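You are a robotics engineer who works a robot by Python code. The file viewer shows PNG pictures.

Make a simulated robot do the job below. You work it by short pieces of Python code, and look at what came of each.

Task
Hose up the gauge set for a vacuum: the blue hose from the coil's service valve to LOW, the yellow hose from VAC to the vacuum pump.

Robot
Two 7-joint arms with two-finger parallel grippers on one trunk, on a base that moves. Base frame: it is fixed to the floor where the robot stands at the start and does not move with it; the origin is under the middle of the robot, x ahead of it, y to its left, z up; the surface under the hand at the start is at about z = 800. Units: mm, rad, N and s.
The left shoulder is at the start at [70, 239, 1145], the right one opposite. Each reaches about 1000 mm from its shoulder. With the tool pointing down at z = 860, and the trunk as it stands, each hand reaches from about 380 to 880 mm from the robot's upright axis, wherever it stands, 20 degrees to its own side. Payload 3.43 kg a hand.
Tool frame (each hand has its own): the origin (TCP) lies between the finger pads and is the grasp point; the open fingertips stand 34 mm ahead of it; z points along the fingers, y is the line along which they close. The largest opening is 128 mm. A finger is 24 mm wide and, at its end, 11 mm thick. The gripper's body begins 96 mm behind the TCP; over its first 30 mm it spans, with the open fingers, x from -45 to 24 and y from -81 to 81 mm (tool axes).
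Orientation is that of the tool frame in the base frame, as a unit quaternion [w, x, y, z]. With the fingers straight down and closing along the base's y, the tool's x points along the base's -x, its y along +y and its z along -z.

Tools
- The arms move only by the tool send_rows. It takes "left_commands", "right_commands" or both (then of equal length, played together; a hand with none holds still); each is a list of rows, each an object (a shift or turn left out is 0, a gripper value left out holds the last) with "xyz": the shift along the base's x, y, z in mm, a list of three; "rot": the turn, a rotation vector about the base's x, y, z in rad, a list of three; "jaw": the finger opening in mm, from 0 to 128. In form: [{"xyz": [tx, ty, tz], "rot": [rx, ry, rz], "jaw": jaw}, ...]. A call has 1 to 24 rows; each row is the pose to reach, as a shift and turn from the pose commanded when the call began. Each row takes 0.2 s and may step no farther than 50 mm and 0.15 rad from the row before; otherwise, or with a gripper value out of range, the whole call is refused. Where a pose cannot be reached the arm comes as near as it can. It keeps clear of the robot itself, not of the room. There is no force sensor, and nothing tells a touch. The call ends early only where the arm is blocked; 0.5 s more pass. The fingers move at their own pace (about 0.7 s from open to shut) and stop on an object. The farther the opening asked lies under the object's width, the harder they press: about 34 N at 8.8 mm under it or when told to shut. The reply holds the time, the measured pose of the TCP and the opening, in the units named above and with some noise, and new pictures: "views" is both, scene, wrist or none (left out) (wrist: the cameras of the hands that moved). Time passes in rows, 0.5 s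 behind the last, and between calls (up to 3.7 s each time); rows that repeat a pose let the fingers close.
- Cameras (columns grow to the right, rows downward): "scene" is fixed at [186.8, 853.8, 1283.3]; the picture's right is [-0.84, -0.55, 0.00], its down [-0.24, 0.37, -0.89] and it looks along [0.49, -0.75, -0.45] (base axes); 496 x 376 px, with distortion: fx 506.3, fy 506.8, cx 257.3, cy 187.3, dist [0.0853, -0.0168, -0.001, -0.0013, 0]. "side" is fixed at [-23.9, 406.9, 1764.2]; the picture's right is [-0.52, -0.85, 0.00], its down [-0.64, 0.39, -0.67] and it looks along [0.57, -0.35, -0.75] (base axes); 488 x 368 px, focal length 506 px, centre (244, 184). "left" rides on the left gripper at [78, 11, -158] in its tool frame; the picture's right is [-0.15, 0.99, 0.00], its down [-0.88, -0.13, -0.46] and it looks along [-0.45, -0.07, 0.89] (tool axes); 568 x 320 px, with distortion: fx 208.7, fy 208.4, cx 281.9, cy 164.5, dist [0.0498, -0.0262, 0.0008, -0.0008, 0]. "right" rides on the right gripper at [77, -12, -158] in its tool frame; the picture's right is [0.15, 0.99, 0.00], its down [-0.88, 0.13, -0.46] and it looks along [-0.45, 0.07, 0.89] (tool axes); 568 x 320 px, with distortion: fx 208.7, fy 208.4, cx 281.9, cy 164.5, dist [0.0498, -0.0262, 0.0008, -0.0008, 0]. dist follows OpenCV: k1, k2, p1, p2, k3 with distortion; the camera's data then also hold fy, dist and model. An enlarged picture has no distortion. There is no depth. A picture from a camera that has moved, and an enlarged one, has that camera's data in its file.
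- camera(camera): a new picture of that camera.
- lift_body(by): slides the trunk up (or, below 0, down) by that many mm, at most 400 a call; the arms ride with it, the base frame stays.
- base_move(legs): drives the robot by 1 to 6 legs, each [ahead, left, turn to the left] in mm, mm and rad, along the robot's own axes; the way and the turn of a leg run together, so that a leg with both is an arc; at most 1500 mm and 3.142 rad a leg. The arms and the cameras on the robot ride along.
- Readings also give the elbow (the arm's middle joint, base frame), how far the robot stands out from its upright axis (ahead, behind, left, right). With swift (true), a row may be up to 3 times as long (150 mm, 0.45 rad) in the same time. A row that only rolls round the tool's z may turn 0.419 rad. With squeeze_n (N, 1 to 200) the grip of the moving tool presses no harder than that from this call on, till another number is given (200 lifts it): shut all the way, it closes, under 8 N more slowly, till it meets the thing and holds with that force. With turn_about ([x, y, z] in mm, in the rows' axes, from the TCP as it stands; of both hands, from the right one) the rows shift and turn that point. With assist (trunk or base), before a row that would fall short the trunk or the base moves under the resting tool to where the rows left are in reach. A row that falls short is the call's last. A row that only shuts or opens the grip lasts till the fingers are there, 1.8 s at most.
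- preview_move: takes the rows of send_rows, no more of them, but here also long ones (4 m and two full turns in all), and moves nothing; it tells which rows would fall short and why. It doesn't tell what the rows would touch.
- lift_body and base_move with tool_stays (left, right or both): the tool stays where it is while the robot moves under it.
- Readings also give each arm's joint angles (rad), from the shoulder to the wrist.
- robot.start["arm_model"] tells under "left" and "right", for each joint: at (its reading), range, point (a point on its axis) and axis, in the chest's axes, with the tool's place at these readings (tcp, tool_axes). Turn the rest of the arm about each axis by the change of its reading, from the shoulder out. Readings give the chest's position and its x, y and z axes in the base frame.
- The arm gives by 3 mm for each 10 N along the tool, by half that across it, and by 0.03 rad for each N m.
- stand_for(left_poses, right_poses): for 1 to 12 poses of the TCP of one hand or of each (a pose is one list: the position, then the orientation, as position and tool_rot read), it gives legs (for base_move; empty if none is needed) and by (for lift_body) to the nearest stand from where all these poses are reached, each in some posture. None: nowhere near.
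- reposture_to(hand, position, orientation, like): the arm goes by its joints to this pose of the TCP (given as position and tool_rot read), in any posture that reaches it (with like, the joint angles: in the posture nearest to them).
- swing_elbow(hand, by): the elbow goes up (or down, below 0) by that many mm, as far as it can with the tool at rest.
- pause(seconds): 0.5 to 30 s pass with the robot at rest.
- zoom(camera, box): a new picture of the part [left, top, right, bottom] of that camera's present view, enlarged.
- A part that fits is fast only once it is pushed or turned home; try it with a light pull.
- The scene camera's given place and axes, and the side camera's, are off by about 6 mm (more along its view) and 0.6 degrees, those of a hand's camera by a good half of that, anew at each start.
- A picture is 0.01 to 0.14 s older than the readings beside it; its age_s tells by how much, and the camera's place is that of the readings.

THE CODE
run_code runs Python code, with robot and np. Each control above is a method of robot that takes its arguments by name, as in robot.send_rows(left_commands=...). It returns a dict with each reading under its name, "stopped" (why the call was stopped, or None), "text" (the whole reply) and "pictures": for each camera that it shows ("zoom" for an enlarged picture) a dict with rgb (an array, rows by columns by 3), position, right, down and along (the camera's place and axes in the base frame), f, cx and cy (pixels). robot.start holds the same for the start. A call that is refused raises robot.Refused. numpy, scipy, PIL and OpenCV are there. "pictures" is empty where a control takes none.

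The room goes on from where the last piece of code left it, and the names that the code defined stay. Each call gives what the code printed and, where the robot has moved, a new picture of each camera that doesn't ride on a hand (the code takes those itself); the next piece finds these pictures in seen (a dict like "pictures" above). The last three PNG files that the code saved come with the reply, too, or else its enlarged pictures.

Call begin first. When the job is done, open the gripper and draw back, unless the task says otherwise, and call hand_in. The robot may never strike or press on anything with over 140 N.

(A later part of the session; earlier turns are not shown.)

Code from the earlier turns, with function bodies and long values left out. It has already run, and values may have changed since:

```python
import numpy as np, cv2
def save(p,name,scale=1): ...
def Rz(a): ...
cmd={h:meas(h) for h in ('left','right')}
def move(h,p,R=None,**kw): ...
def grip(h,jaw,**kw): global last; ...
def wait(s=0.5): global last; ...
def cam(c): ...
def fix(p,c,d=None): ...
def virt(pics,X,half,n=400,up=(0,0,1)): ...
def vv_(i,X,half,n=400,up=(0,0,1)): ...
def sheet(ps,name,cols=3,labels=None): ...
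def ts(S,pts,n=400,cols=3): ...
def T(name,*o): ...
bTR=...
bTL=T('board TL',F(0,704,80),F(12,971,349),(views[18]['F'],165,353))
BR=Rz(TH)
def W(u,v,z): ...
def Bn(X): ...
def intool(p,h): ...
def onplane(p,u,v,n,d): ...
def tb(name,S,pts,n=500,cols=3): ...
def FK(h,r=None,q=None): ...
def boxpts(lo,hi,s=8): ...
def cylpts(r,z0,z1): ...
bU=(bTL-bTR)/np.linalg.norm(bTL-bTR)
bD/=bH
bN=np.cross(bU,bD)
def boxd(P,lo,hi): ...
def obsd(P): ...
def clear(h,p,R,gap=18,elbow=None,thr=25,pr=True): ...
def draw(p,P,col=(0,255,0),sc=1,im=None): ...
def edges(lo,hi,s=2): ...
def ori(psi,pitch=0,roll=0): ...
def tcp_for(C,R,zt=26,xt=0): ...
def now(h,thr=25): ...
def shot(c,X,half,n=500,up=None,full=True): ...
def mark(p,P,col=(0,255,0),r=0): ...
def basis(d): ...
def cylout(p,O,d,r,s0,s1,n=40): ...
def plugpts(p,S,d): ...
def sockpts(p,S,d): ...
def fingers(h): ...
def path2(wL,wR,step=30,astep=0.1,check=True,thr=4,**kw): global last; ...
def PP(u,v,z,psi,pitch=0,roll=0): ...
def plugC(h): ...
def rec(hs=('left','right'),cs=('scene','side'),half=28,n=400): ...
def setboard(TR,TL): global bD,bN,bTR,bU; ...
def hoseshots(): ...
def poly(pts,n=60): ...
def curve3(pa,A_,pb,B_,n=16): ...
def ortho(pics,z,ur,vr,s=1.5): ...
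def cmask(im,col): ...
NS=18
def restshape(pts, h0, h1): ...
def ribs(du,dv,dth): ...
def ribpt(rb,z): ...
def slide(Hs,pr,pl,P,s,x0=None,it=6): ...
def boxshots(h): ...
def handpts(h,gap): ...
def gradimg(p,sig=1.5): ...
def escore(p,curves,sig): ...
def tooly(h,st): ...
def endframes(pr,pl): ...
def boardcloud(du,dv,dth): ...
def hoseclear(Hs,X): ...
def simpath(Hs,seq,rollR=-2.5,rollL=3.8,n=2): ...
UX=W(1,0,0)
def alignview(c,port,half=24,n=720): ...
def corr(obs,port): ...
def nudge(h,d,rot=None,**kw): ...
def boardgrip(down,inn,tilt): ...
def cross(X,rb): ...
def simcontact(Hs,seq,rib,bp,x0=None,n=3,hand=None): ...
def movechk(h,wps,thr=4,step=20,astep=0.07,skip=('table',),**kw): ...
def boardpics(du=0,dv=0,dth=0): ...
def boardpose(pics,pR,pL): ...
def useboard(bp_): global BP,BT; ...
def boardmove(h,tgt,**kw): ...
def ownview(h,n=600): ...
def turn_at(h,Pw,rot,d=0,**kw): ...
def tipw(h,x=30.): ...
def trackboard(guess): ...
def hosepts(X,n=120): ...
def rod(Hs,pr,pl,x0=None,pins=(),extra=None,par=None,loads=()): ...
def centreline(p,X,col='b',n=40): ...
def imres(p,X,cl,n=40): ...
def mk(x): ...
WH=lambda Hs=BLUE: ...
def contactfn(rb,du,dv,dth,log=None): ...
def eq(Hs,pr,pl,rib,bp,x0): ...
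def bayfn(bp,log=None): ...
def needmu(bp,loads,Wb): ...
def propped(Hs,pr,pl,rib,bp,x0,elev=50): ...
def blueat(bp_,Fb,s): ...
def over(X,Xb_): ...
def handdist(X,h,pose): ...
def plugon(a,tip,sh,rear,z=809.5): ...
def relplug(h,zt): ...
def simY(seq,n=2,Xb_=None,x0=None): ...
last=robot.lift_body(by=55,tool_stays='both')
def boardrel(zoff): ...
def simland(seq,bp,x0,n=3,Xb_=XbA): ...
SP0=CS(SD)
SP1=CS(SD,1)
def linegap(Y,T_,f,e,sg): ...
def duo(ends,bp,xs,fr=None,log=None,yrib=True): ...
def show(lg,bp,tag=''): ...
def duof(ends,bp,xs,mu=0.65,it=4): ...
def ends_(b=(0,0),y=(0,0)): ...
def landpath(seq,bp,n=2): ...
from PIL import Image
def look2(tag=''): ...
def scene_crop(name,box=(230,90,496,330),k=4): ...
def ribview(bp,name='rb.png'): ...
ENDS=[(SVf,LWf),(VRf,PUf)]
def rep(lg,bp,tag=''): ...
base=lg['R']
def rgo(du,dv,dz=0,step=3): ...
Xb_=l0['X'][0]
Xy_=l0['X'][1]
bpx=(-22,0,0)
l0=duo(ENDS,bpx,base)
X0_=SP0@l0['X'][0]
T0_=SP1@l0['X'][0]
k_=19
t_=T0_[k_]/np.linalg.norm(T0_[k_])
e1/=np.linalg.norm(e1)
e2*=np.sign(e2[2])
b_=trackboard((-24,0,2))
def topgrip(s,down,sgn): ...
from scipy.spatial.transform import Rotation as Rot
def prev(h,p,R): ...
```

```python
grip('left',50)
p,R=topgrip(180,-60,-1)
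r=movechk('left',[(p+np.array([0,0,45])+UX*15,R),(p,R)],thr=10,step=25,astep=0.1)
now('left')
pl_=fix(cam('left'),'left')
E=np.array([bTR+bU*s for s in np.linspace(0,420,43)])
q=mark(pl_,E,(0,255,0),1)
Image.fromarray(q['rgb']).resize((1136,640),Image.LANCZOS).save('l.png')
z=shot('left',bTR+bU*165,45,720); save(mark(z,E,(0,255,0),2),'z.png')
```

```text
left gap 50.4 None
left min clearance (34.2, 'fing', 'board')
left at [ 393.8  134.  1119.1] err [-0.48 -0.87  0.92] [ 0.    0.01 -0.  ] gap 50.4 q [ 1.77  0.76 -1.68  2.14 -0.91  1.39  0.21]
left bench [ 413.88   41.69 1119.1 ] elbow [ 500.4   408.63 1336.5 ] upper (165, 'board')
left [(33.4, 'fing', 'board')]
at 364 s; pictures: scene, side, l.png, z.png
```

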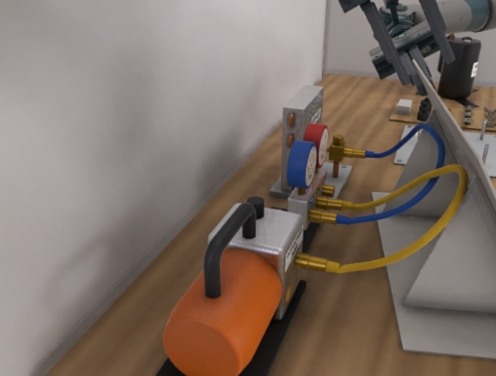

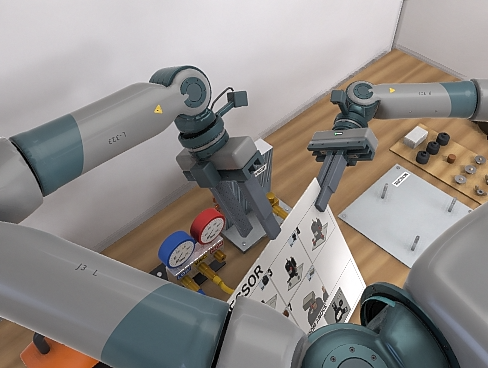

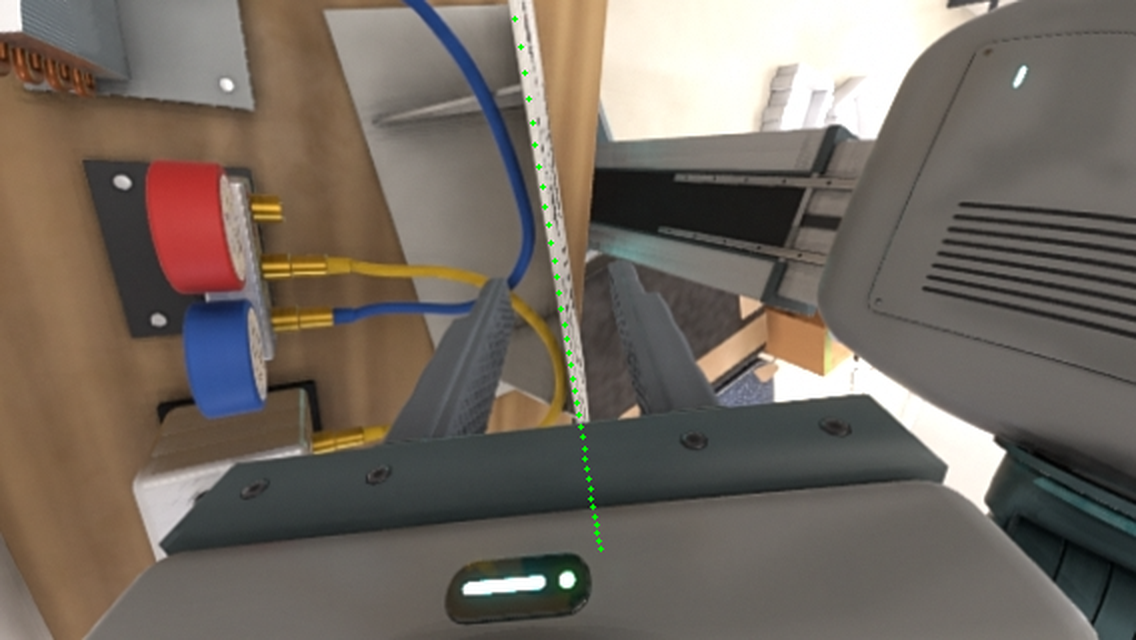

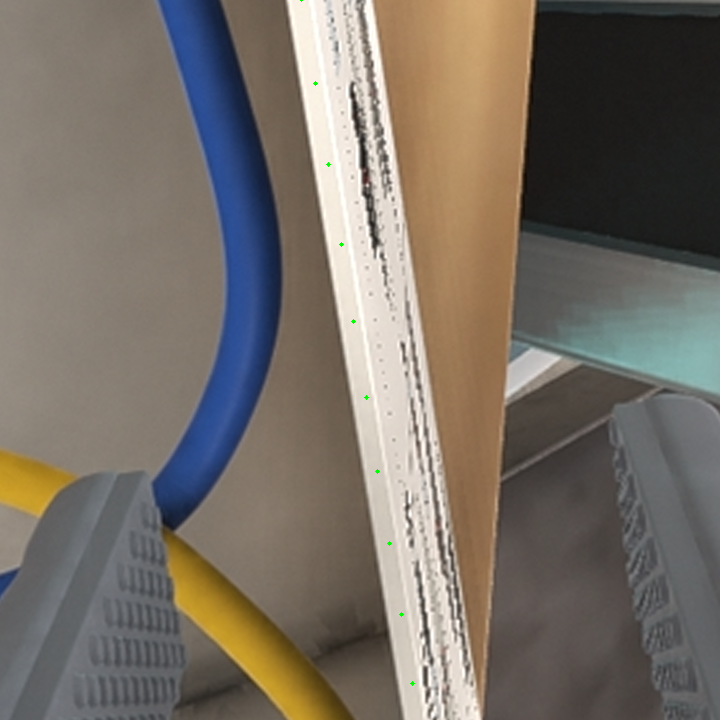

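```python
grip('left',26)
p,R=topgrip(180,8,-1)
move('left',p,R,step=10)
wait(0.5)
z=shot('left',p+R[:,2]*10,35,600); save(z,'z.png')
now('left')
```

```text
left gap 26.5 None
left at [ 362.4  117.5 1058.7] err [-1.24 -1.42 -0.91] [ 0.    0.01 -0.  ] gap 26.5 q [ 1.68  0.73 -1.74  2.23 -1.06  1.26  0.28]
left bench [ 379.08   32.81 1059.2 ] elbow [ 510.33  398.32 1307.1 ] upper (152, 'board')
left [(8.4, 'fing', 'board')]
at 368 s; pictures: scene, side, z.png
```

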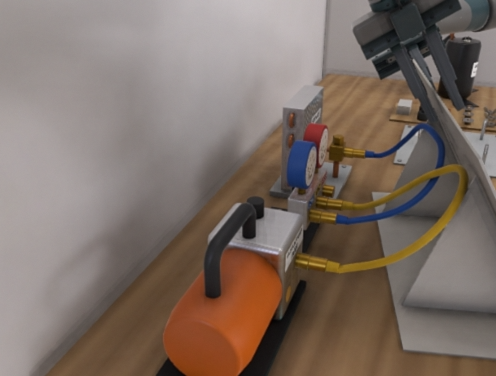

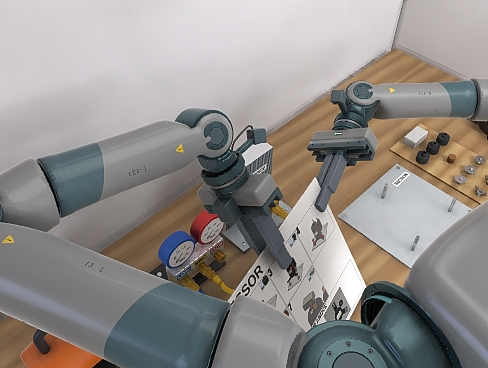

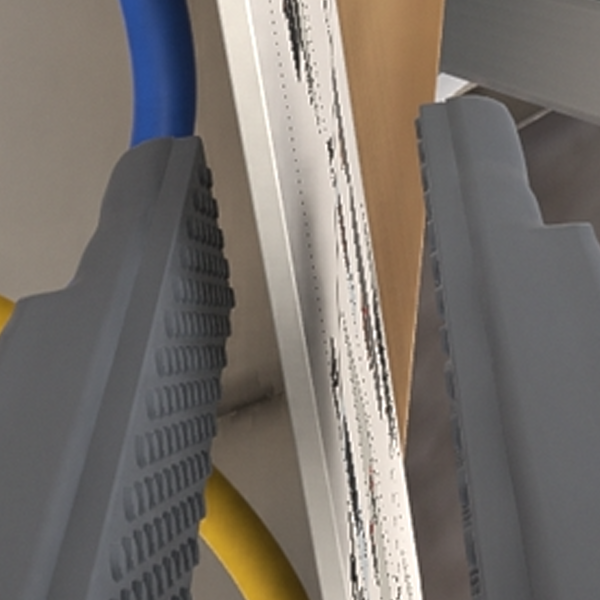

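```python
nudge('left',-bN*1.0)
grip('left',0,squeeze_n=200)
now('left')
b1_=trackboard(BP)
grip('right',12); 
b2_=trackboard(b1_)
grip('right',40)
b3_=trackboard(b2_)
now('left'); now('right')
ribview(b3_,'rb1.png')
```

```text
left at [ 362.8  118.6 1059.2] err [-1.6  -0.71  0.1 ] [ 0.    0.01 -0.  ] gap 26.5 q [ 1.68  0.74 -1.74  2.23 -1.06  1.26  0.28]
left gap 2.5 None
left bench [ 380.62   33.28 1058.8 ] elbow [ 510.15  399.29 1304.9 ] upper (152, 'board')
left [(-1.9, 'fing', 'board')]
tracked [-26.08  -3.59   2.44]
right gap 11.9 None
tracked [-28.68  -4.11   2.17]
right gap 39.7 None
tracked [-29.01  -4.11   1.97]
left bench [ 379.41   33.35 1058.9 ] elbow [ 510.15  399.29 1304.9 ] upper (152, 'board')
left [(-3.0, 'fing', 'board')]
right bench [ 412.13 -144.93 1030.4 ] elbow [ 227.35 -578.   1107.3 ] upper (121, 'comp')
right [(12.3, 'fing', 'board')]
at 370 s; pictures: scene, side, rb1.png
```

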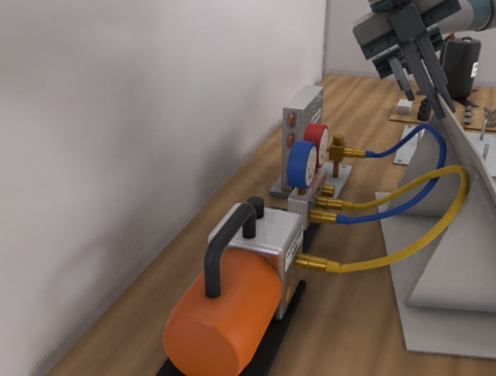

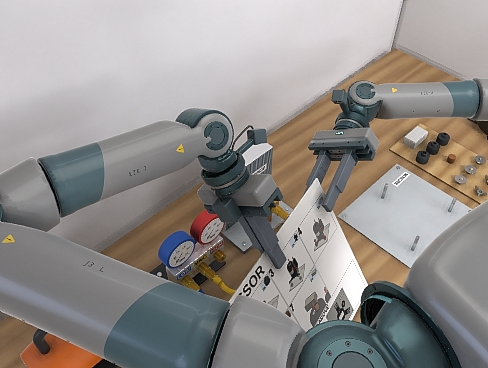

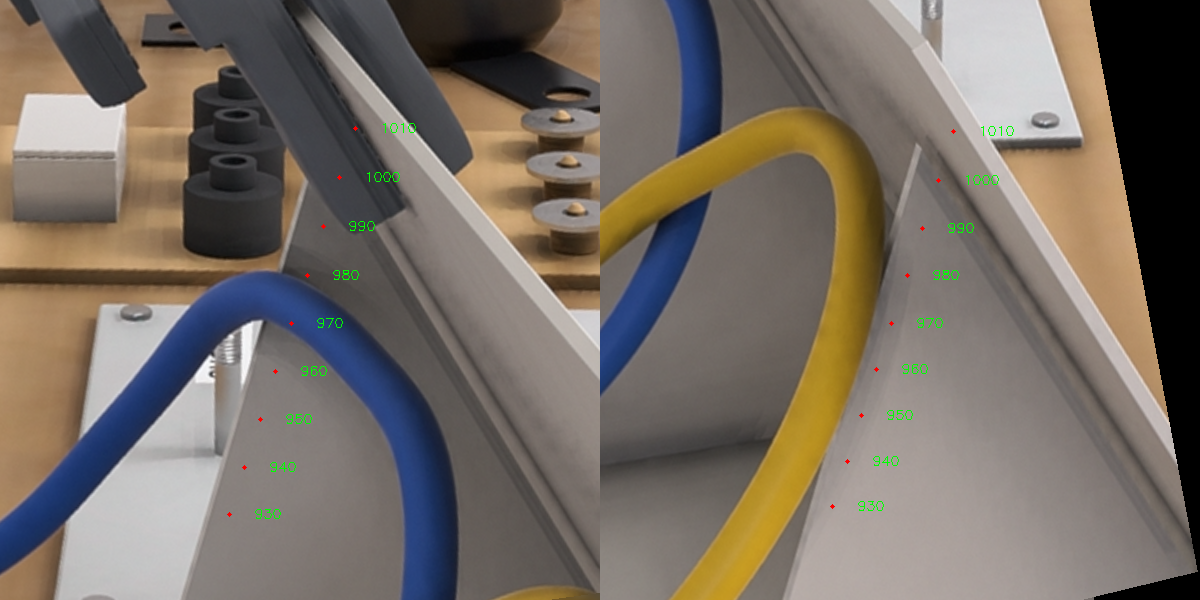

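```python
useboard((-25.0,-3.0,2.0))
p,R=cmd['right']
move('right',p-R[:,2]*85,R,step=15)
now('right')
print(np.round(Bn(R.T),2))
l0=duo(ENDS,BP,base); l1=duof(ENDS,BP,l0['R'],-0.27,4); rep(l1,BP)
Yb=SP0@l1['X'][0]; YbW=Yb@BR.T
L=[]
for c_ in ('scene','left','right'):
    try:
        z=shot(c_,YbW[22],80,640); z=mark(z,YbW[:50:2],(255,0,0),2); z=mark(z,YbW[19],(0,255,0),4); L.append(z)
    except Exception as e: print(c_,e)
sheet(L,'s.png',cols=2)
print(Yb[10:34:3].round(0))
```

```text
board turn 2.0 [('back', array([-25.7,   0.2]), 25.7), ('centre', array([-25.,  -3.]), 25.2), ('front', array([-24.2,  -6.2]), 25.0)]
right at [ 478.7 -118.9 1049.7] err [-2.32 -0.71  0.68] [ 0.    0.01 -0.  ] gap 39.7 q [ 1.04  0.83 -1.25  1.69 -0.58  1.32 -1.01]
right bench [ 439.53 -223.84 1049.7 ] elbow [ 219.37 -599.15 1127.5 ] upper (116, 'comp')
right [(48.1, 'fing', 'board')]
[[ 0.42  0.35  0.84]
 [ 0.85  0.18 -0.5 ]
 [-0.33  0.92 -0.23]]
 (-25.0, -3.0, 2.0) [('R', 971, 5.2), ('L', 983, 2.2)] F [-7.22 -1.77 -0.49] mu [np.float64(1.02), np.float64(0.819), np.float64(0.554)]
[[ 439. -129.  901.]
 [ 430. -122.  912.]
 [ 422. -115.  923.]
 [ 415. -106.  934.]
 [ 409.  -97.  944.]
 [ 403.  -87.  954.]
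 [ 396.  -76.  964.]
 [ 389.  -64.  971.]]
at 372 s; pictures: scene, side, s.png
```

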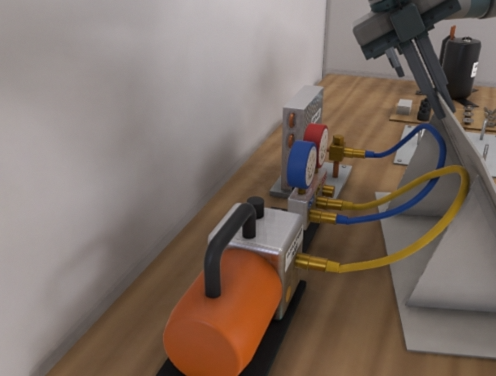

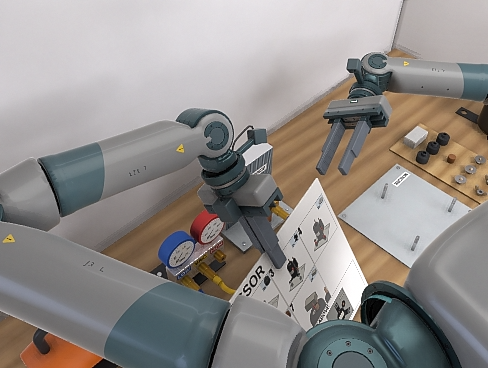

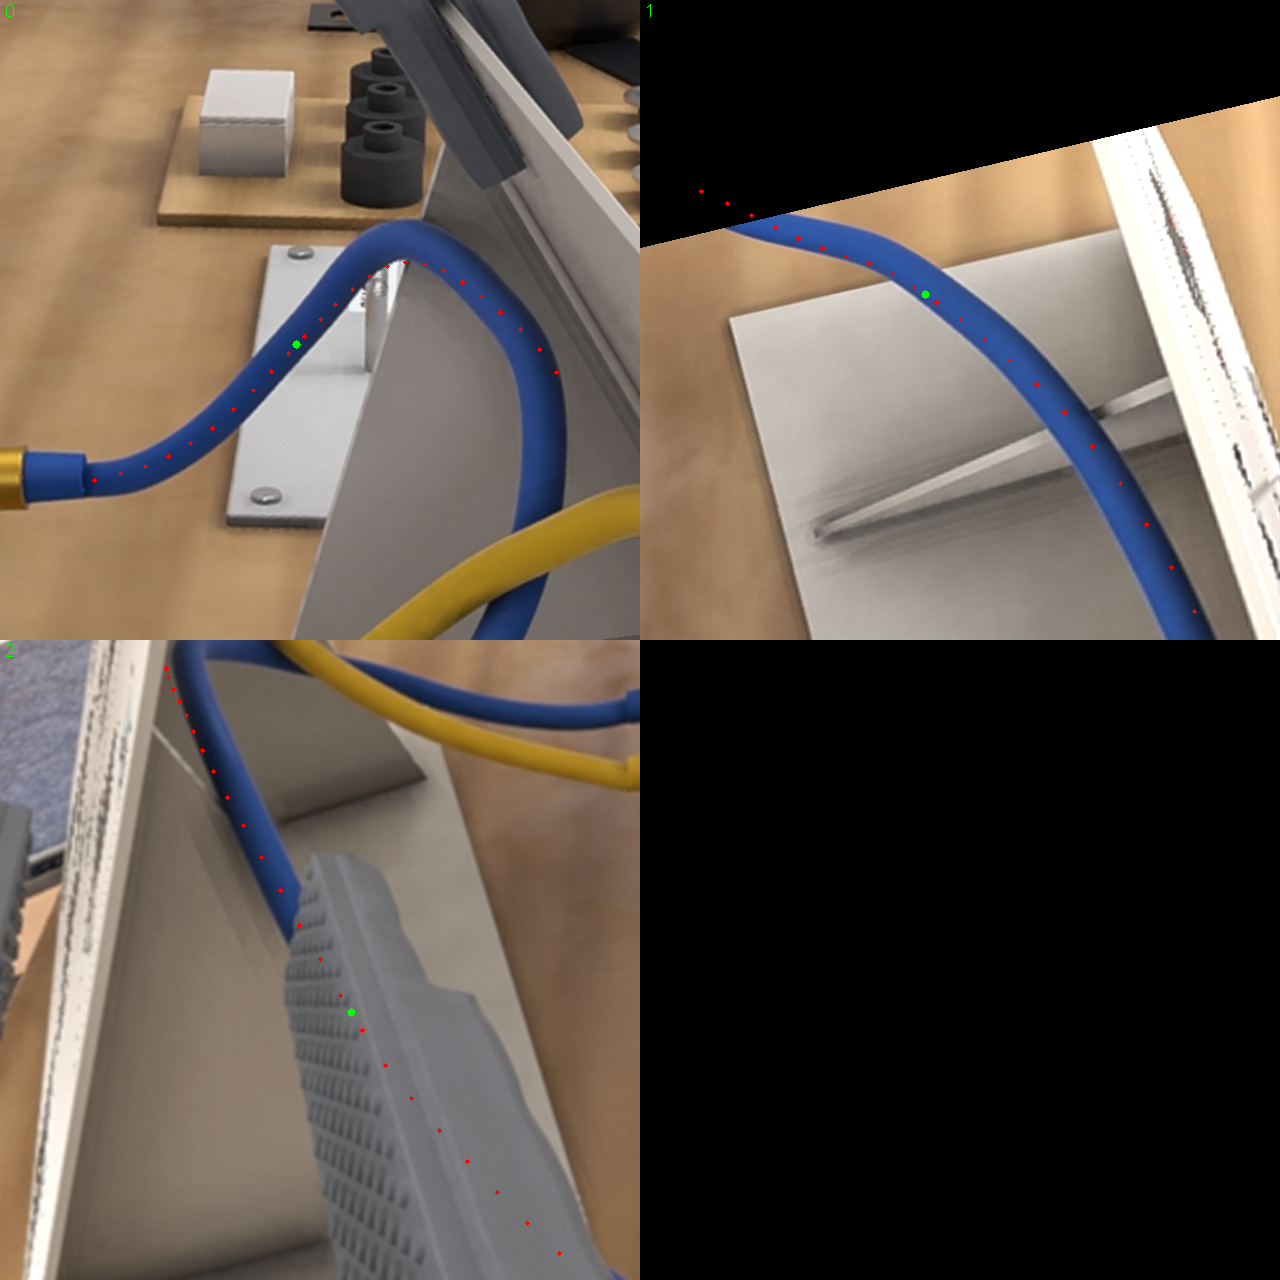

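```python
unit=lambda a:np.array(a,float)/np.linalg.norm(a)
k_=19
Tb=SP1@l1['X'][0]; t1=unit(Tb[k_]); P1=Yb[k_]+np.array([2,-2,3.])
d_=np.cos(np.radians(45))*e1+np.sin(np.radians(45))*e2
lgs=[];lg=l0
for Fm in (0,4,7,9):
    lg=duo(ENDS,BP,lg['R'],{'R':(k_,d_*Fm+1e-6)}); Y=SP0@lg['X'][0]; T=SP1@lg['X'][0]; lgs.append((Y[k_],unit(T[k_])))
    f_,tt=ribs(*BP)['R']; j=np.argmin(np.abs((Y[:60]-f_)@Rz(11.8+BP[2])[:,1]))
    print(Fm,Y[k_].round(0),unit(T[k_]).round(2),'cross',Y[j].round(0),[(l_[0],int(l_[1][2]),round(float(np.linalg.norm(l_[2])),1)) for l_ in lg['L']])
lp=duof(ENDS,BP,l0['R'],0.7,4); print('prop',(SP0@lp['X'][0])[k_].round(0)); rep(lp,BP)
print('now',P1.round(0),t1.round(2))
def legpose(P,t,zdir,dep=22):
    y=unit(np.cross(zdir,t)); z=unit(zdir); R=np.stack([np.cross(y,z),y,z],1)
    return BR@(P-z*dep),BR@R
for az in (-15,0,10,20):
    for el in (10,20,30):
        zd=np.array([np.sin(np.radians(az))*np.cos(np.radians(el)),np.cos(np.radians(az))*np.cos(np.radians(el)),-np.sin(np.radians(el))])
        p,R=legpose(P1,t1,zd); c1_=clear('right',p,R,24,pr=False)[:2]
        p2,R2=legpose(lgs[2][0],lgs[2][1],zd); c2_=clear('right',p2,R2,12,pr=False)[:2]
        print(az,el,'t.z',round(float(t1@zd),2),'y',Bn(R[:,1]).round(2),c1_,c2_)
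```

```text
0 [ 414. -117.  940.] [-0.42  0.51  0.75] cross [386. -69. 985.] [('R', 984, 4.5), ('L', 987, 1.6)]
4 [ 420. -131.  951.] [-0.42  0.43  0.8 ] cross [384. -69. 995.] [('R', 995, 2.3), ('L', 985, 1.6)]
7 [ 427. -141.  958.] [-0.41  0.38  0.83] cross [383. -65. 996.] [('R', 995, 0.8), ('L', 985, 1.7)]
9 [ 433. -146.  962.] [-0.38  0.36  0.85] cross [386. -66. 995.] [('L', 985, 1.7)]
prop [ 413. -124.  943.]
 (-25.0, -3.0, 2.0) [('R', 994, 3.7), ('L', 988, 1.0)] F [-3.44 -0.51 -4.58] mu [np.float64(0.433), np.float64(0.299), np.float64(0.185)]
now [ 417. -108.  937.] [-0.42  0.6   0.68]
-15 10 t.z 0.56 y [0.91 0.3  0.3 ] [(31.2, 'fing', 'board'), (58.4, 'body', 'studs')] [(31.8, 'fing', 'board'), (71.1, 'body', 'coilbends')]
-15 20 t.z 0.41 y [0.9  0.34 0.26] [(26.9, 'fing', 'board'), (71.0, 'body', 'coil')] [(31.2, 'fing', 'board'), (72.3, 'body', 'coil')]
-15 30 t.z 0.25 y [0.9  0.38 0.22] [(22.3, 'fing', 'board'), (58.1, 'body', 'board')] [(29.9, 'fing', 'board'), (77.2, 'body', 'coil')]
0 10 t.z 0.47 y [0.88 0.08 0.47] [(23.4, 'fing', 'board'), (52.1, 'body', 'studs')] [(28.8, 'fing', 'board'), (70.7, 'body', 'studs')]
0 20 t.z 0.33 y [0.9  0.15 0.42] [(18.5, 'fing', 'board'), (61.4, 'body', 'board')] [(26.2, 'fing', 'board'), (93.6, 'body', 'studs')]
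0 30 t.z 0.18 y [0.9  0.21 0.37] [(12.9, 'fing', 'board'), (51.0, 'body', 'board')] [(23.6, 'fing', 'board'), (85.7, 'body', 'board')]
10 10 t.z 0.39 y [ 0.83 -0.05  0.55] [(16.5, 'fing', 'board'), (50.0, 'body', 'studs')] [(24.0, 'fing', 'board'), (69.2, 'body', 'studs')]
10 20 t.z 0.25 y [0.86 0.03 0.5 ] [(11.2, 'fing', 'board'), (54.1, 'body', 'board')] [(21.8, 'fing', 'board'), (89.4, 'body', 'board')]
10 30 t.z 0.11 y [0.89 0.11 0.45] [(6.3, 'fing', 'board'), (45.5, 'body', 'board')] [(19.6, 'fing', 'board'), (81.4, 'body', 'board')]
20 10 t.z 0.29 y [ 0.77 -0.16  0.62] [(8.0, 'fing', 'board'), (41.5, 'body', 'board')] [(19.8, 'fing', 'board'), (69.4, 'body', 'studs')]
20 20 t.z 0.16 y [ 0.82 -0.08  0.57] [(2.3, 'fing', 'board'), (48.0, 'body', 'board')] [(17.4, 'fing', 'board'), (81.4, 'body', 'board')]
20 30 t.z 0.02 y [0.85 0.01 0.52] [(-1.7, 'fing', 'board'), (41.0, 'body', 'board')] [(15.0, 'fing', 'board'), (76.5, 'body', 'board')]
at 372 s; pictures: none, as the robot has not moved
```

```python
az,el=-10,30
zd=np.array([np.sin(np.radians(az))*np.cos(np.radians(el)),np.cos(np.radians(az))*np.cos(np.radians(el)),-np.sin(np.radians(el))])
pG,RG=legpose(P1,t1,zd)
grip('right',28)
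r=movechk('right',[(pG-RG[:,2]*95,RG),(pG-RG[:,2]*45,RG)],thr=10,step=20,astep=0.09)
now('right')
L=[]
for c_ in ('scene','right'):
    z=shot(c_,BR@P1,60,640); z=mark(z,BR@P1,(0,255,0),4); L.append(z)
sheet(L,'s.png',cols=2)
```

```text
right gap 27.9 None
right min clearance (21.9, 'fing', 'board')
right at [451.6 -65.  972. ] err [-2.19 -0.44  1.49] [0. 0. 0.] gap 27.9 q [ 0.95  0.81 -1.24  1.94 -1.06  1.03 -1.52]
right bench [ 425.29 -165.22  972.  ] elbow [ 205.54 -591.94 1096.8 ] upper (111, 'comp')
right [(19.2, 'fing', 'board')]
at 376 s; pictures: scene, side, s.png
```

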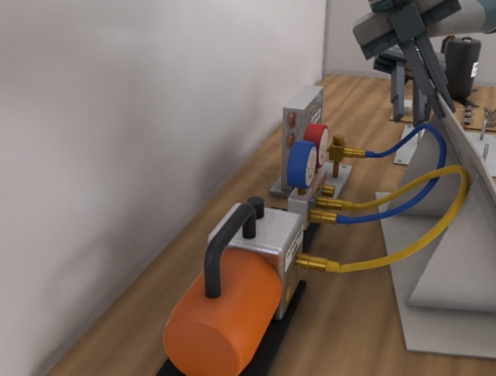

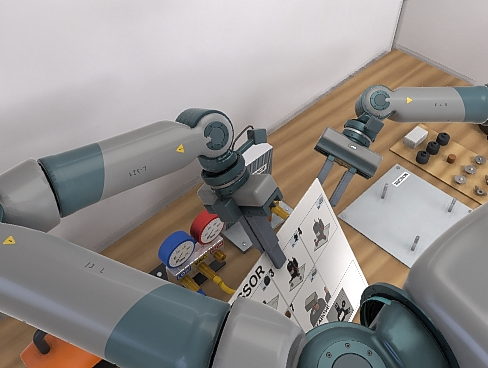

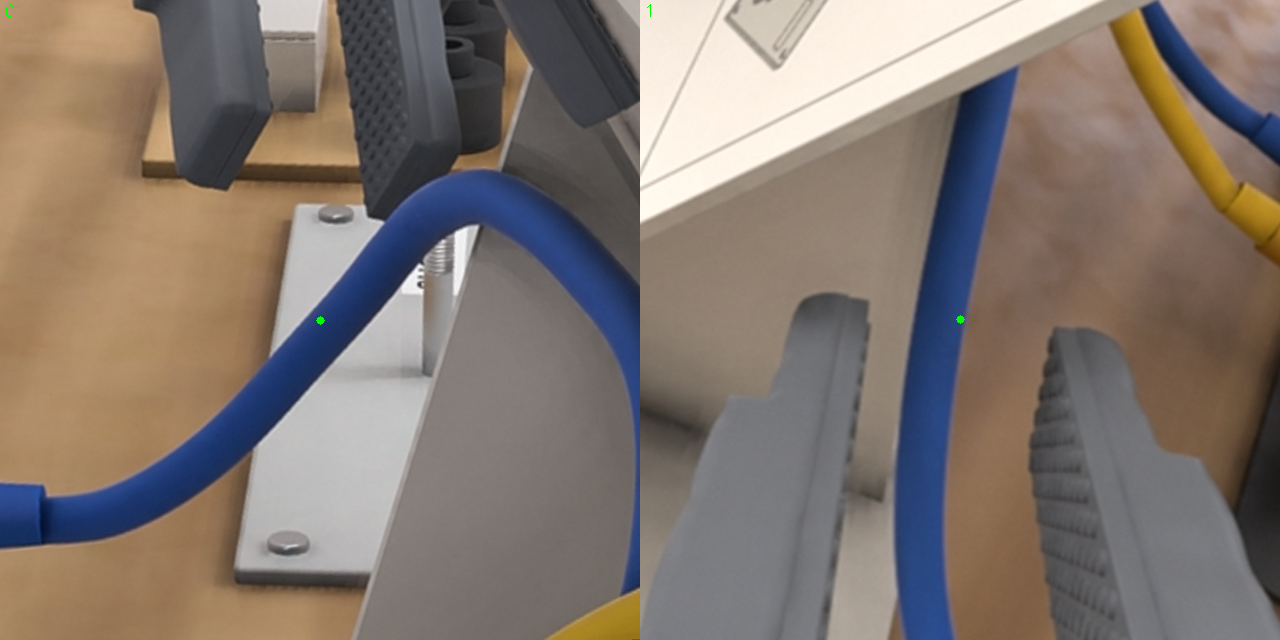

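```python
pG2=pG-RG[:,1]*1.5+RG[:,2]*2
move('right',pG2,RG,step=10)
grip('right',0,squeeze_n=9)
wait(0.5)
now('right')
L=[]
for c_ in ('scene','right'):
    z=shot(c_,BR@(P1+[-10,10,20]),65,640); L.append(z)
sheet(L,'s.png',cols=2)
```

```text
right at [435.  -26.8 947.9] err [-1.65  1.08  1.3 ] [0. 0. 0.] gap 27.9 q [ 0.92  0.75 -1.28  1.96 -1.15  0.96 -1.46]
right gap 9.3 None
right bench [ 417.66 -124.14  947.4 ] elbow [ 221.05 -572.85 1080.3 ] upper (121, 'comp')
right [(21.2, 'fing', 'board')]
at 379 s; pictures: scene, side, s.png
```

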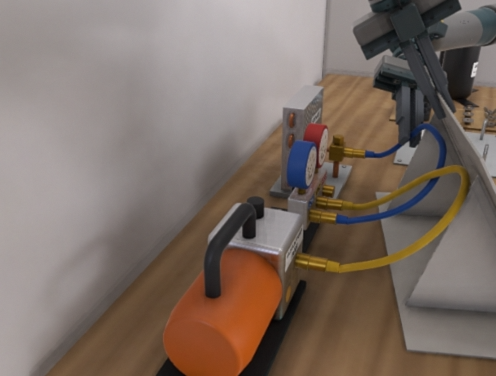

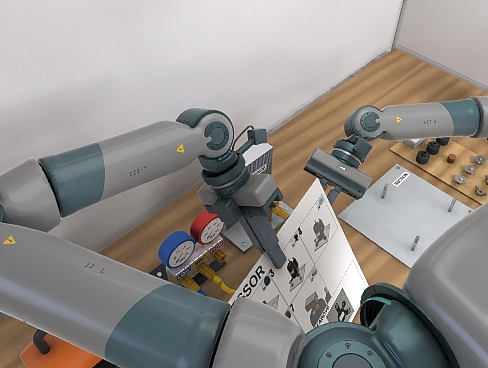

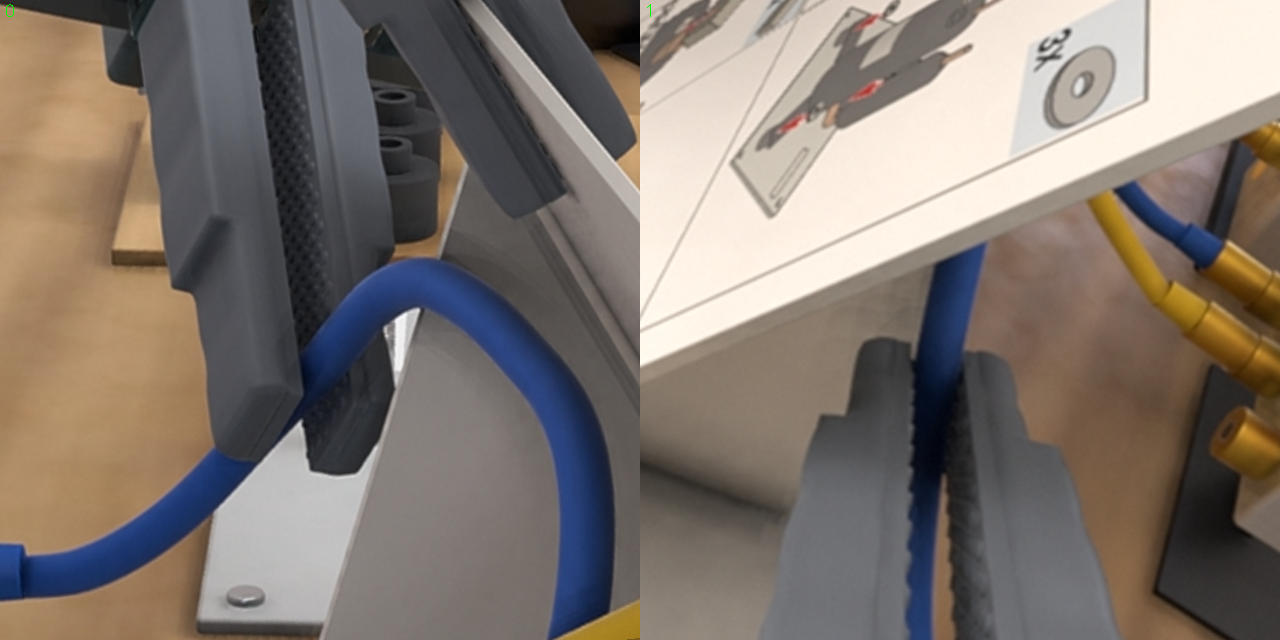

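```python
pg0,Rg0=cmd['right'][0].copy(),cmd['right'][1].copy()
def legto(P,t,frac=0.8):
    a=np.cross(t1,unit(t)); Q=Rot.from_rotvec(unit(a)*np.arcsin(np.linalg.norm(a))*frac).as_matrix() if np.linalg.norm(a)>1e-6 else np.eye(3)
    Qw=BR@Q@BR.T
    return BR@np.array(P,float)+Qw@(pg0-BR@P1),Qw@Rg0
w1=legto((429,-117,947),(-0.40,0.52,0.75)); w2=legto((434,-137,960),(-0.39,0.38,0.84))
r=movechk('right',[w1,w2],thr=8,step=4,astep=0.04)
wait(0.5)
now('right')
bb=trackboard((-28,-4,2)); ribview(bb,'rb1.png')
z=shot('left',BR@np.array([395,-50,990.]),70,640); save(z,'z.png')
```

```text
right min clearance (25.1, 'fing', 'board')
right at [456.5 -50.2 965.5] err [-4.69  3.03 -0.29] [-0.    0.01  0.01] gap 9.3 q [ 0.85  0.73 -1.16  1.77 -0.88  1.14 -1.72]
right bench [ 433.38 -152.    965.6 ] elbow [ 212.36 -566.93 1058.7 ] upper (123, 'studs')
right [(31.1, 'fing', 'board')]
tracked [-27.6   -4.24   2.45]
at 383 s; pictures: scene, side, rb1.png, z.png
```

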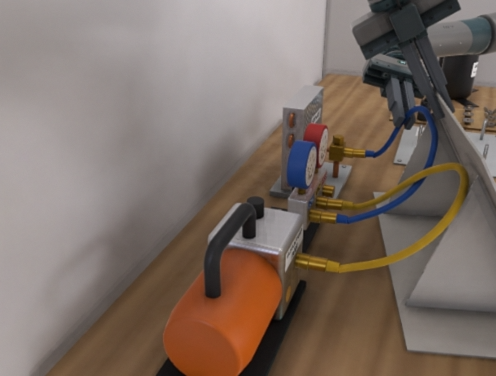

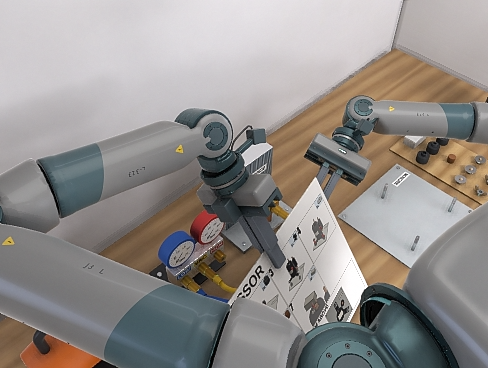

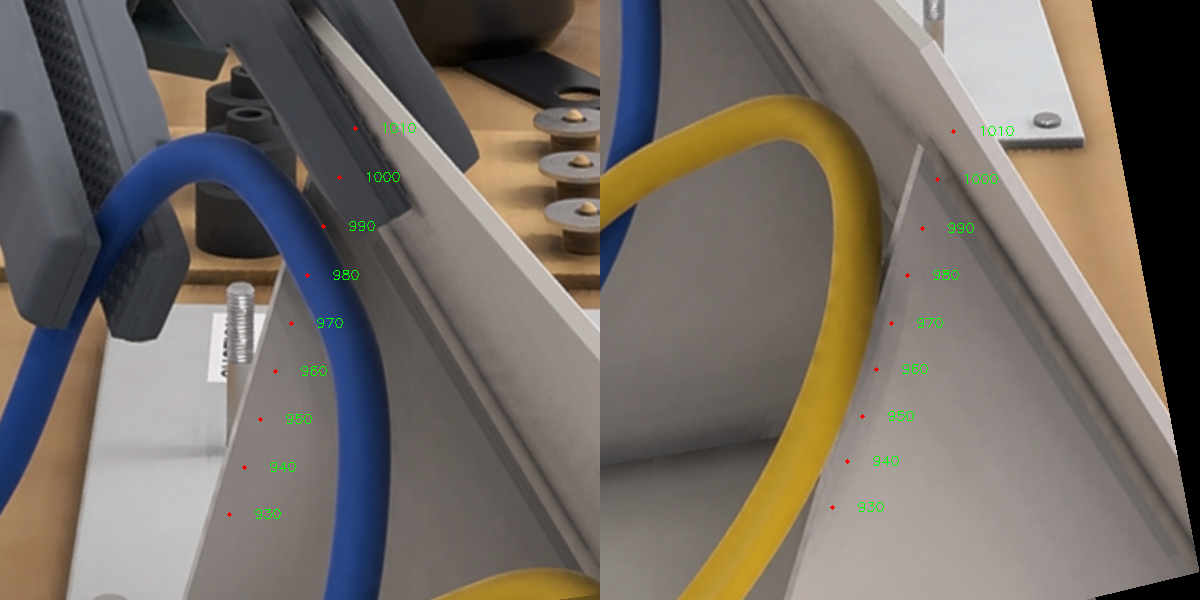

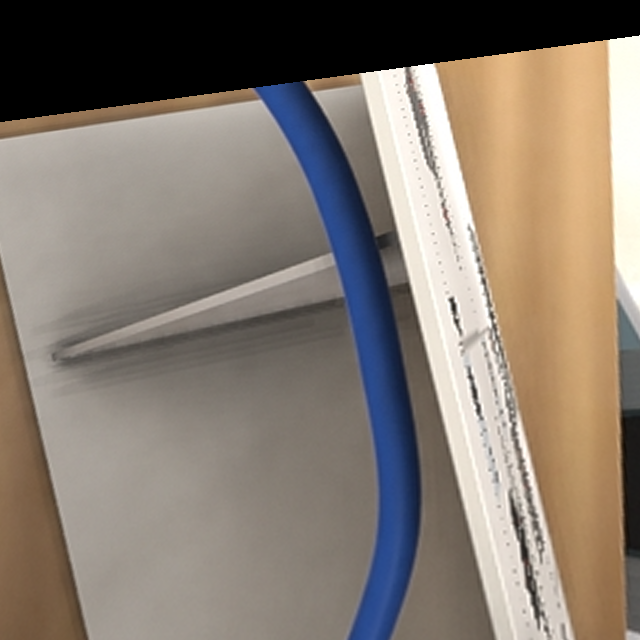

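```python
w3=legto((425,-137,958),(-0.43,0.39,0.82)); w4=legto((420,-132,952),(-0.43,0.42,0.80))
r=movechk('right',[w3],thr=8,step=3,astep=0.04)
wait(0.5)
ribview(bb,'rb1.png')
r=movechk('right',[w4],thr=8,step=3,astep=0.04)
wait(0.5)
bb=trackboard((-28,-4,2)); ribview(bb,'rb2.png')
```

```text
right min clearance (29.0, 'fing', 'board')
right at [451.4 -53.6 964.4] err [-1.06  1.52  0.23] [-0.  0.  0.] gap 9.3 q [ 0.85  0.74 -1.16  1.8  -0.9   1.13 -1.72]
right min clearance (25.1, 'fing', 'board')
right at [443.2 -51.4 959.2] err [-3.   -0.1   0.52] [ 0.  0. -0.] gap 9.4 q [ 0.85  0.76 -1.19  1.84 -0.93  1.09 -1.7 ]
tracked [-28.61  -3.71   2.05]
at 387 s; pictures: scene, side, rb1.png, rb2.png
```

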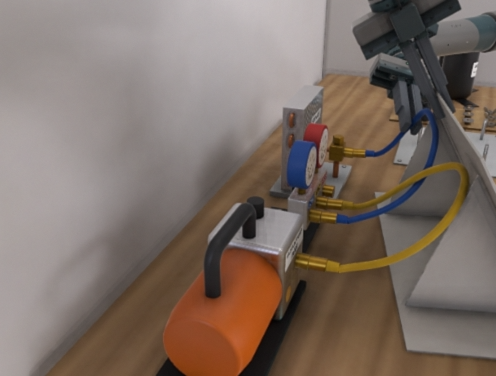

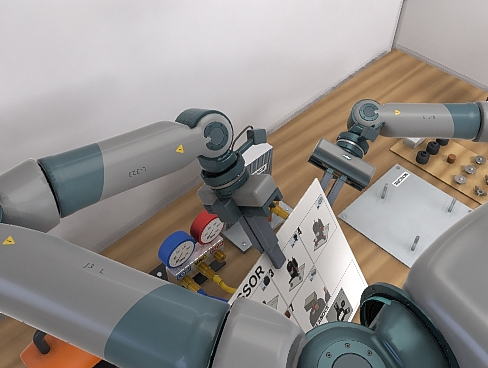

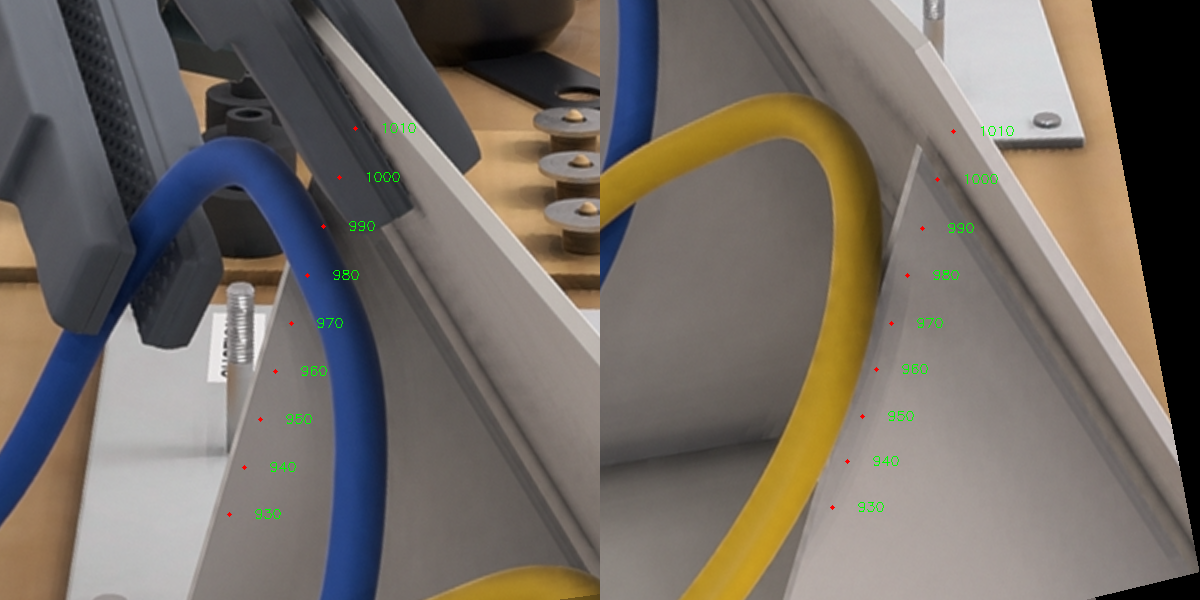

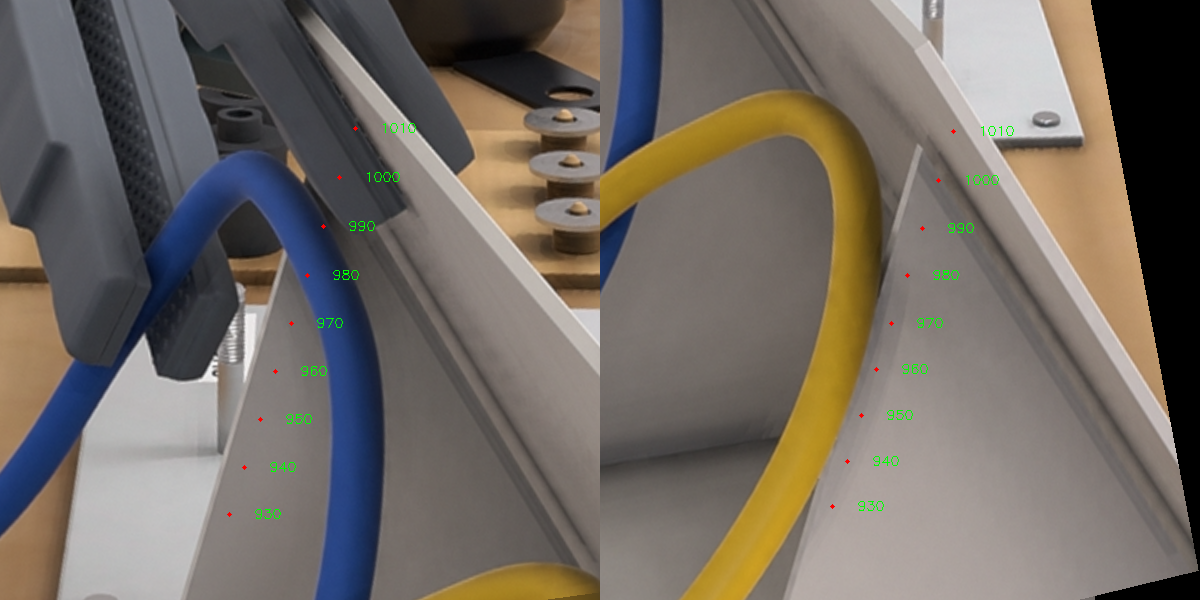

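```python
w5=legto((419,-128,948),(-0.43,0.45,0.78))
r=movechk('right',[w5],thr=8,step=3,astep=0.04)
grip('right',16); grip('right',30)
wait(1.0)
bb=trackboard((-28,-4,2)); ribview(bb,'rb1.png')
z=shot('right',BR@np.array([415,-125,948.]),50,600); save(z,'z.png')
```

```text
right min clearance (24.9, 'fing', 'board')
right at [441.1 -46.2 957. ] err [-2.96  1.33  1.82] [ 0.  0. -0.] gap 9.4 q [ 0.86  0.76 -1.21  1.85 -0.96  1.06 -1.68]
right gap 16.6 None
right gap 30.4 None
tracked [-28.78  -3.53   2.04]
at 390 s; pictures: scene, side, rb1.png, z.png
```

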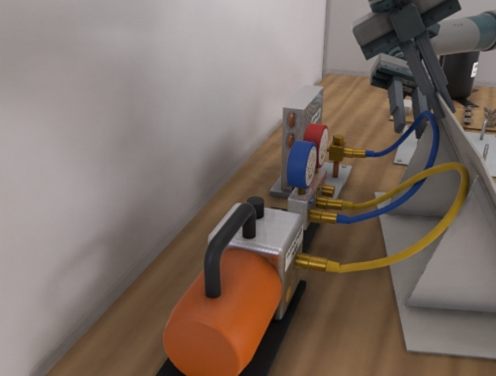

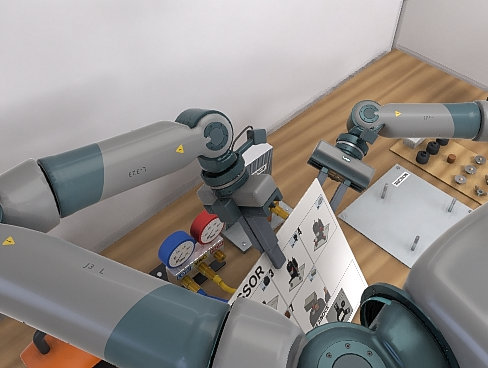

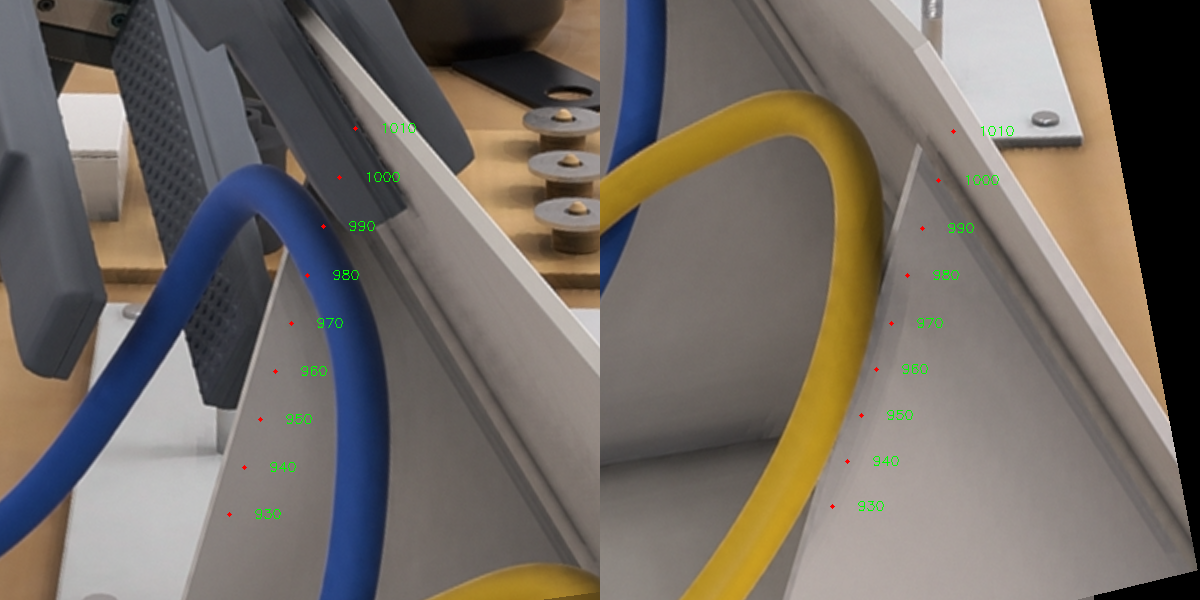

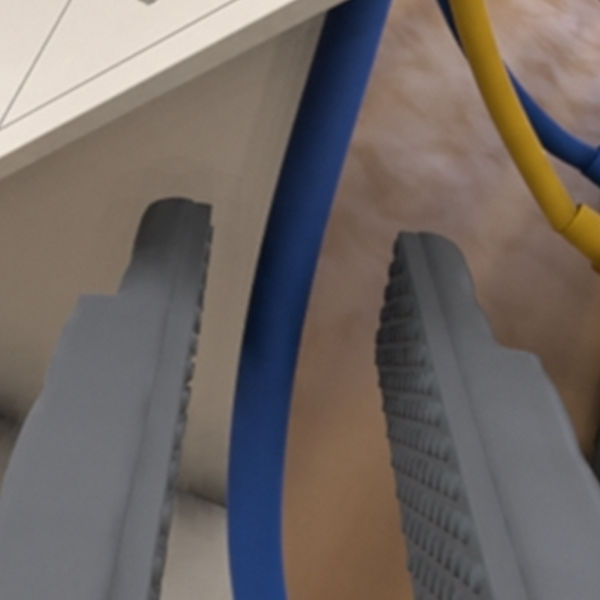

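```python
p,R=cmd['right']
r=movechk('right',[(p-R[:,2]*70,R),(p-R[:,2]*130+np.array([0,0,20.]),R)],thr=8,step=20)
now('right')
def tilt_est():
    """top edge of the board from the left hand's pinch vs base from the scene tracker"""
    b=trackboard(tuple(bb)); useboard(b)
    pm=np.array(last['left_position']); off=(pm-bTR)@bN
    print('top offset toward robot (mm)',round(float(off),1),'left err',np.round(Bn(pm-cmd['left'][0]),1))
    return b
bb=tilt_est()
nudge('left',-Rz(13.04+13.8)[:,0]*4,step=1)
wait(0.5)
bb=tilt_est()
ribview(bb,'rb1.png')
```

```text
right min clearance (22.2, 'fing', 'board')
right at [ 494.2 -155.  1025.4] err [-3.02  0.32  0.66] [-0.  0. -0.] gap 30.4 q [ 0.95  0.89 -1.08  1.73 -0.79  1.33 -1.74]
right bench [ 446.48 -262.51 1025.4 ] elbow [ 182.57 -613.1  1118.1 ] upper (109, 'comp')
right [(86.2, 'fing', 'board')]
tracked [-29.2   -4.02   2.2 ]
board turn 2.2 [('back', array([-30. ,  -0.5]), 30.0), ('centre', array([-29.2,  -4. ]), 29.5), ('front', array([-28.4,  -7.6]), 29.4)]
top offset toward robot (mm) -3.9 left err [-1.9 -2.   0.4]
left at [ 360.9  116.7 1058.2] err [ 0.07 -0.8  -0.9 ] [ 0.01 -0.01 -0.  ] gap 2.6 q [ 1.68  0.73 -1.74  2.25 -1.06  1.26  0.3 ]
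tracked [-29.39  -3.45   2.12]
board turn 2.1 [('back', array([-30.2,  -0. ]), 30.2), ('centre', array([-29.4,  -3.5]), 29.6), ('front', array([-28.6,  -6.9]), 29.4)]
top offset toward robot (mm) -2.9 left err [-0.2 -0.8 -0.9]
at 394 s; pictures: scene, side, rb1.png
```

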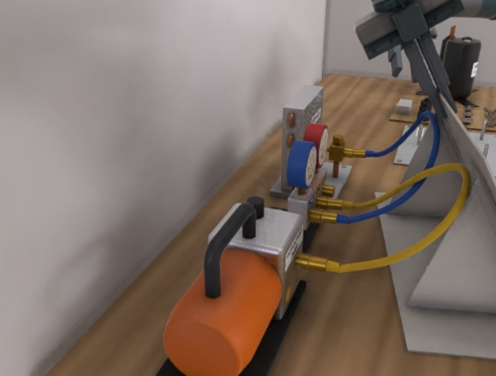

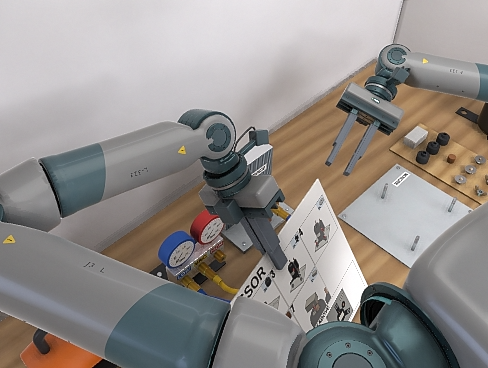

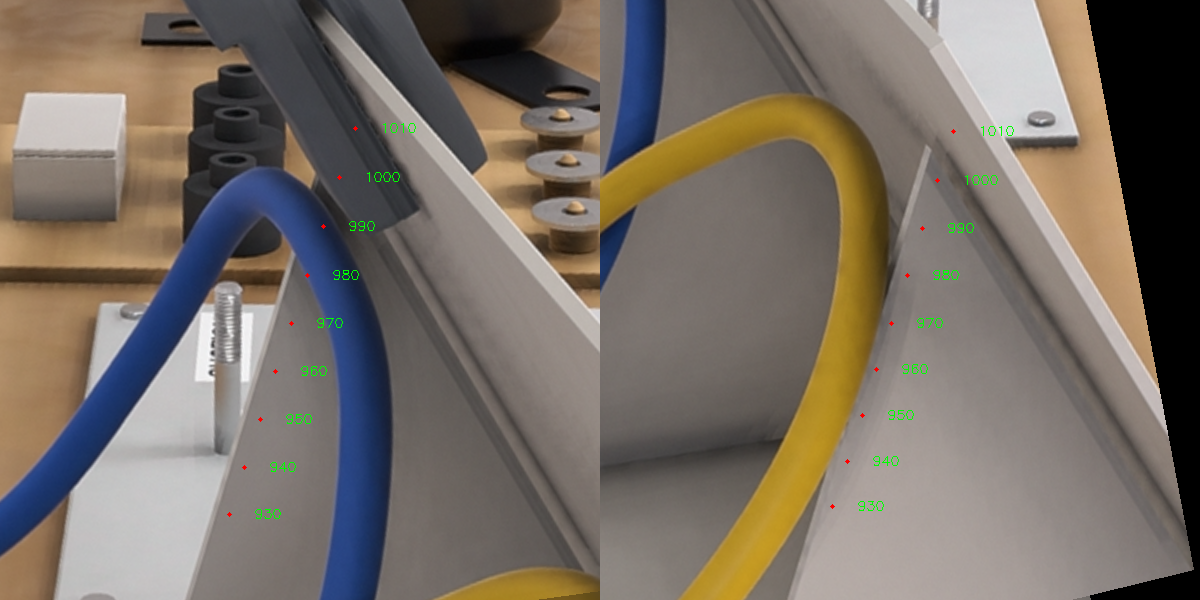

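```python
grip('left',10)
wait(1.0)
bb=tilt_est()
z1=shot('left',cmd['left'][0]+cmd['left'][1][:,2]*10,35,600)
grip('left',20)
wait(2.0)
bb=tilt_est()
z2=shot('left',cmd['left'][0]+cmd['left'][1][:,2]*10,35,600)
sheet([z1,z2],'s.png',cols=2)
ribview(bb,'rb1.png')
```

```text
left gap 10.6 None
tracked [-38.22  -3.8    1.03]
board turn 1.0 [('back', array([-38.6,  -2.1]), 38.6), ('centre', array([-38.2,  -3.8]), 38.4), ('front', array([-37.8,  -5.5]), 38.2)]
top offset toward robot (mm) -9.3 left err [-0.3 -0.8  2. ]
left gap 20.9 None
tracked [-40.54  -3.42   0.85]
board turn 0.9 [('back', array([-40.8,  -2. ]), 40.9), ('centre', array([-40.5,  -3.4]), 40.7), ('front', array([-40.2,  -4.8]), 40.5)]
top offset toward robot (mm) -10.8 left err [-2.4 -1.5 -0.8]
at 398 s; pictures: scene, side, s.png, rb1.png
```

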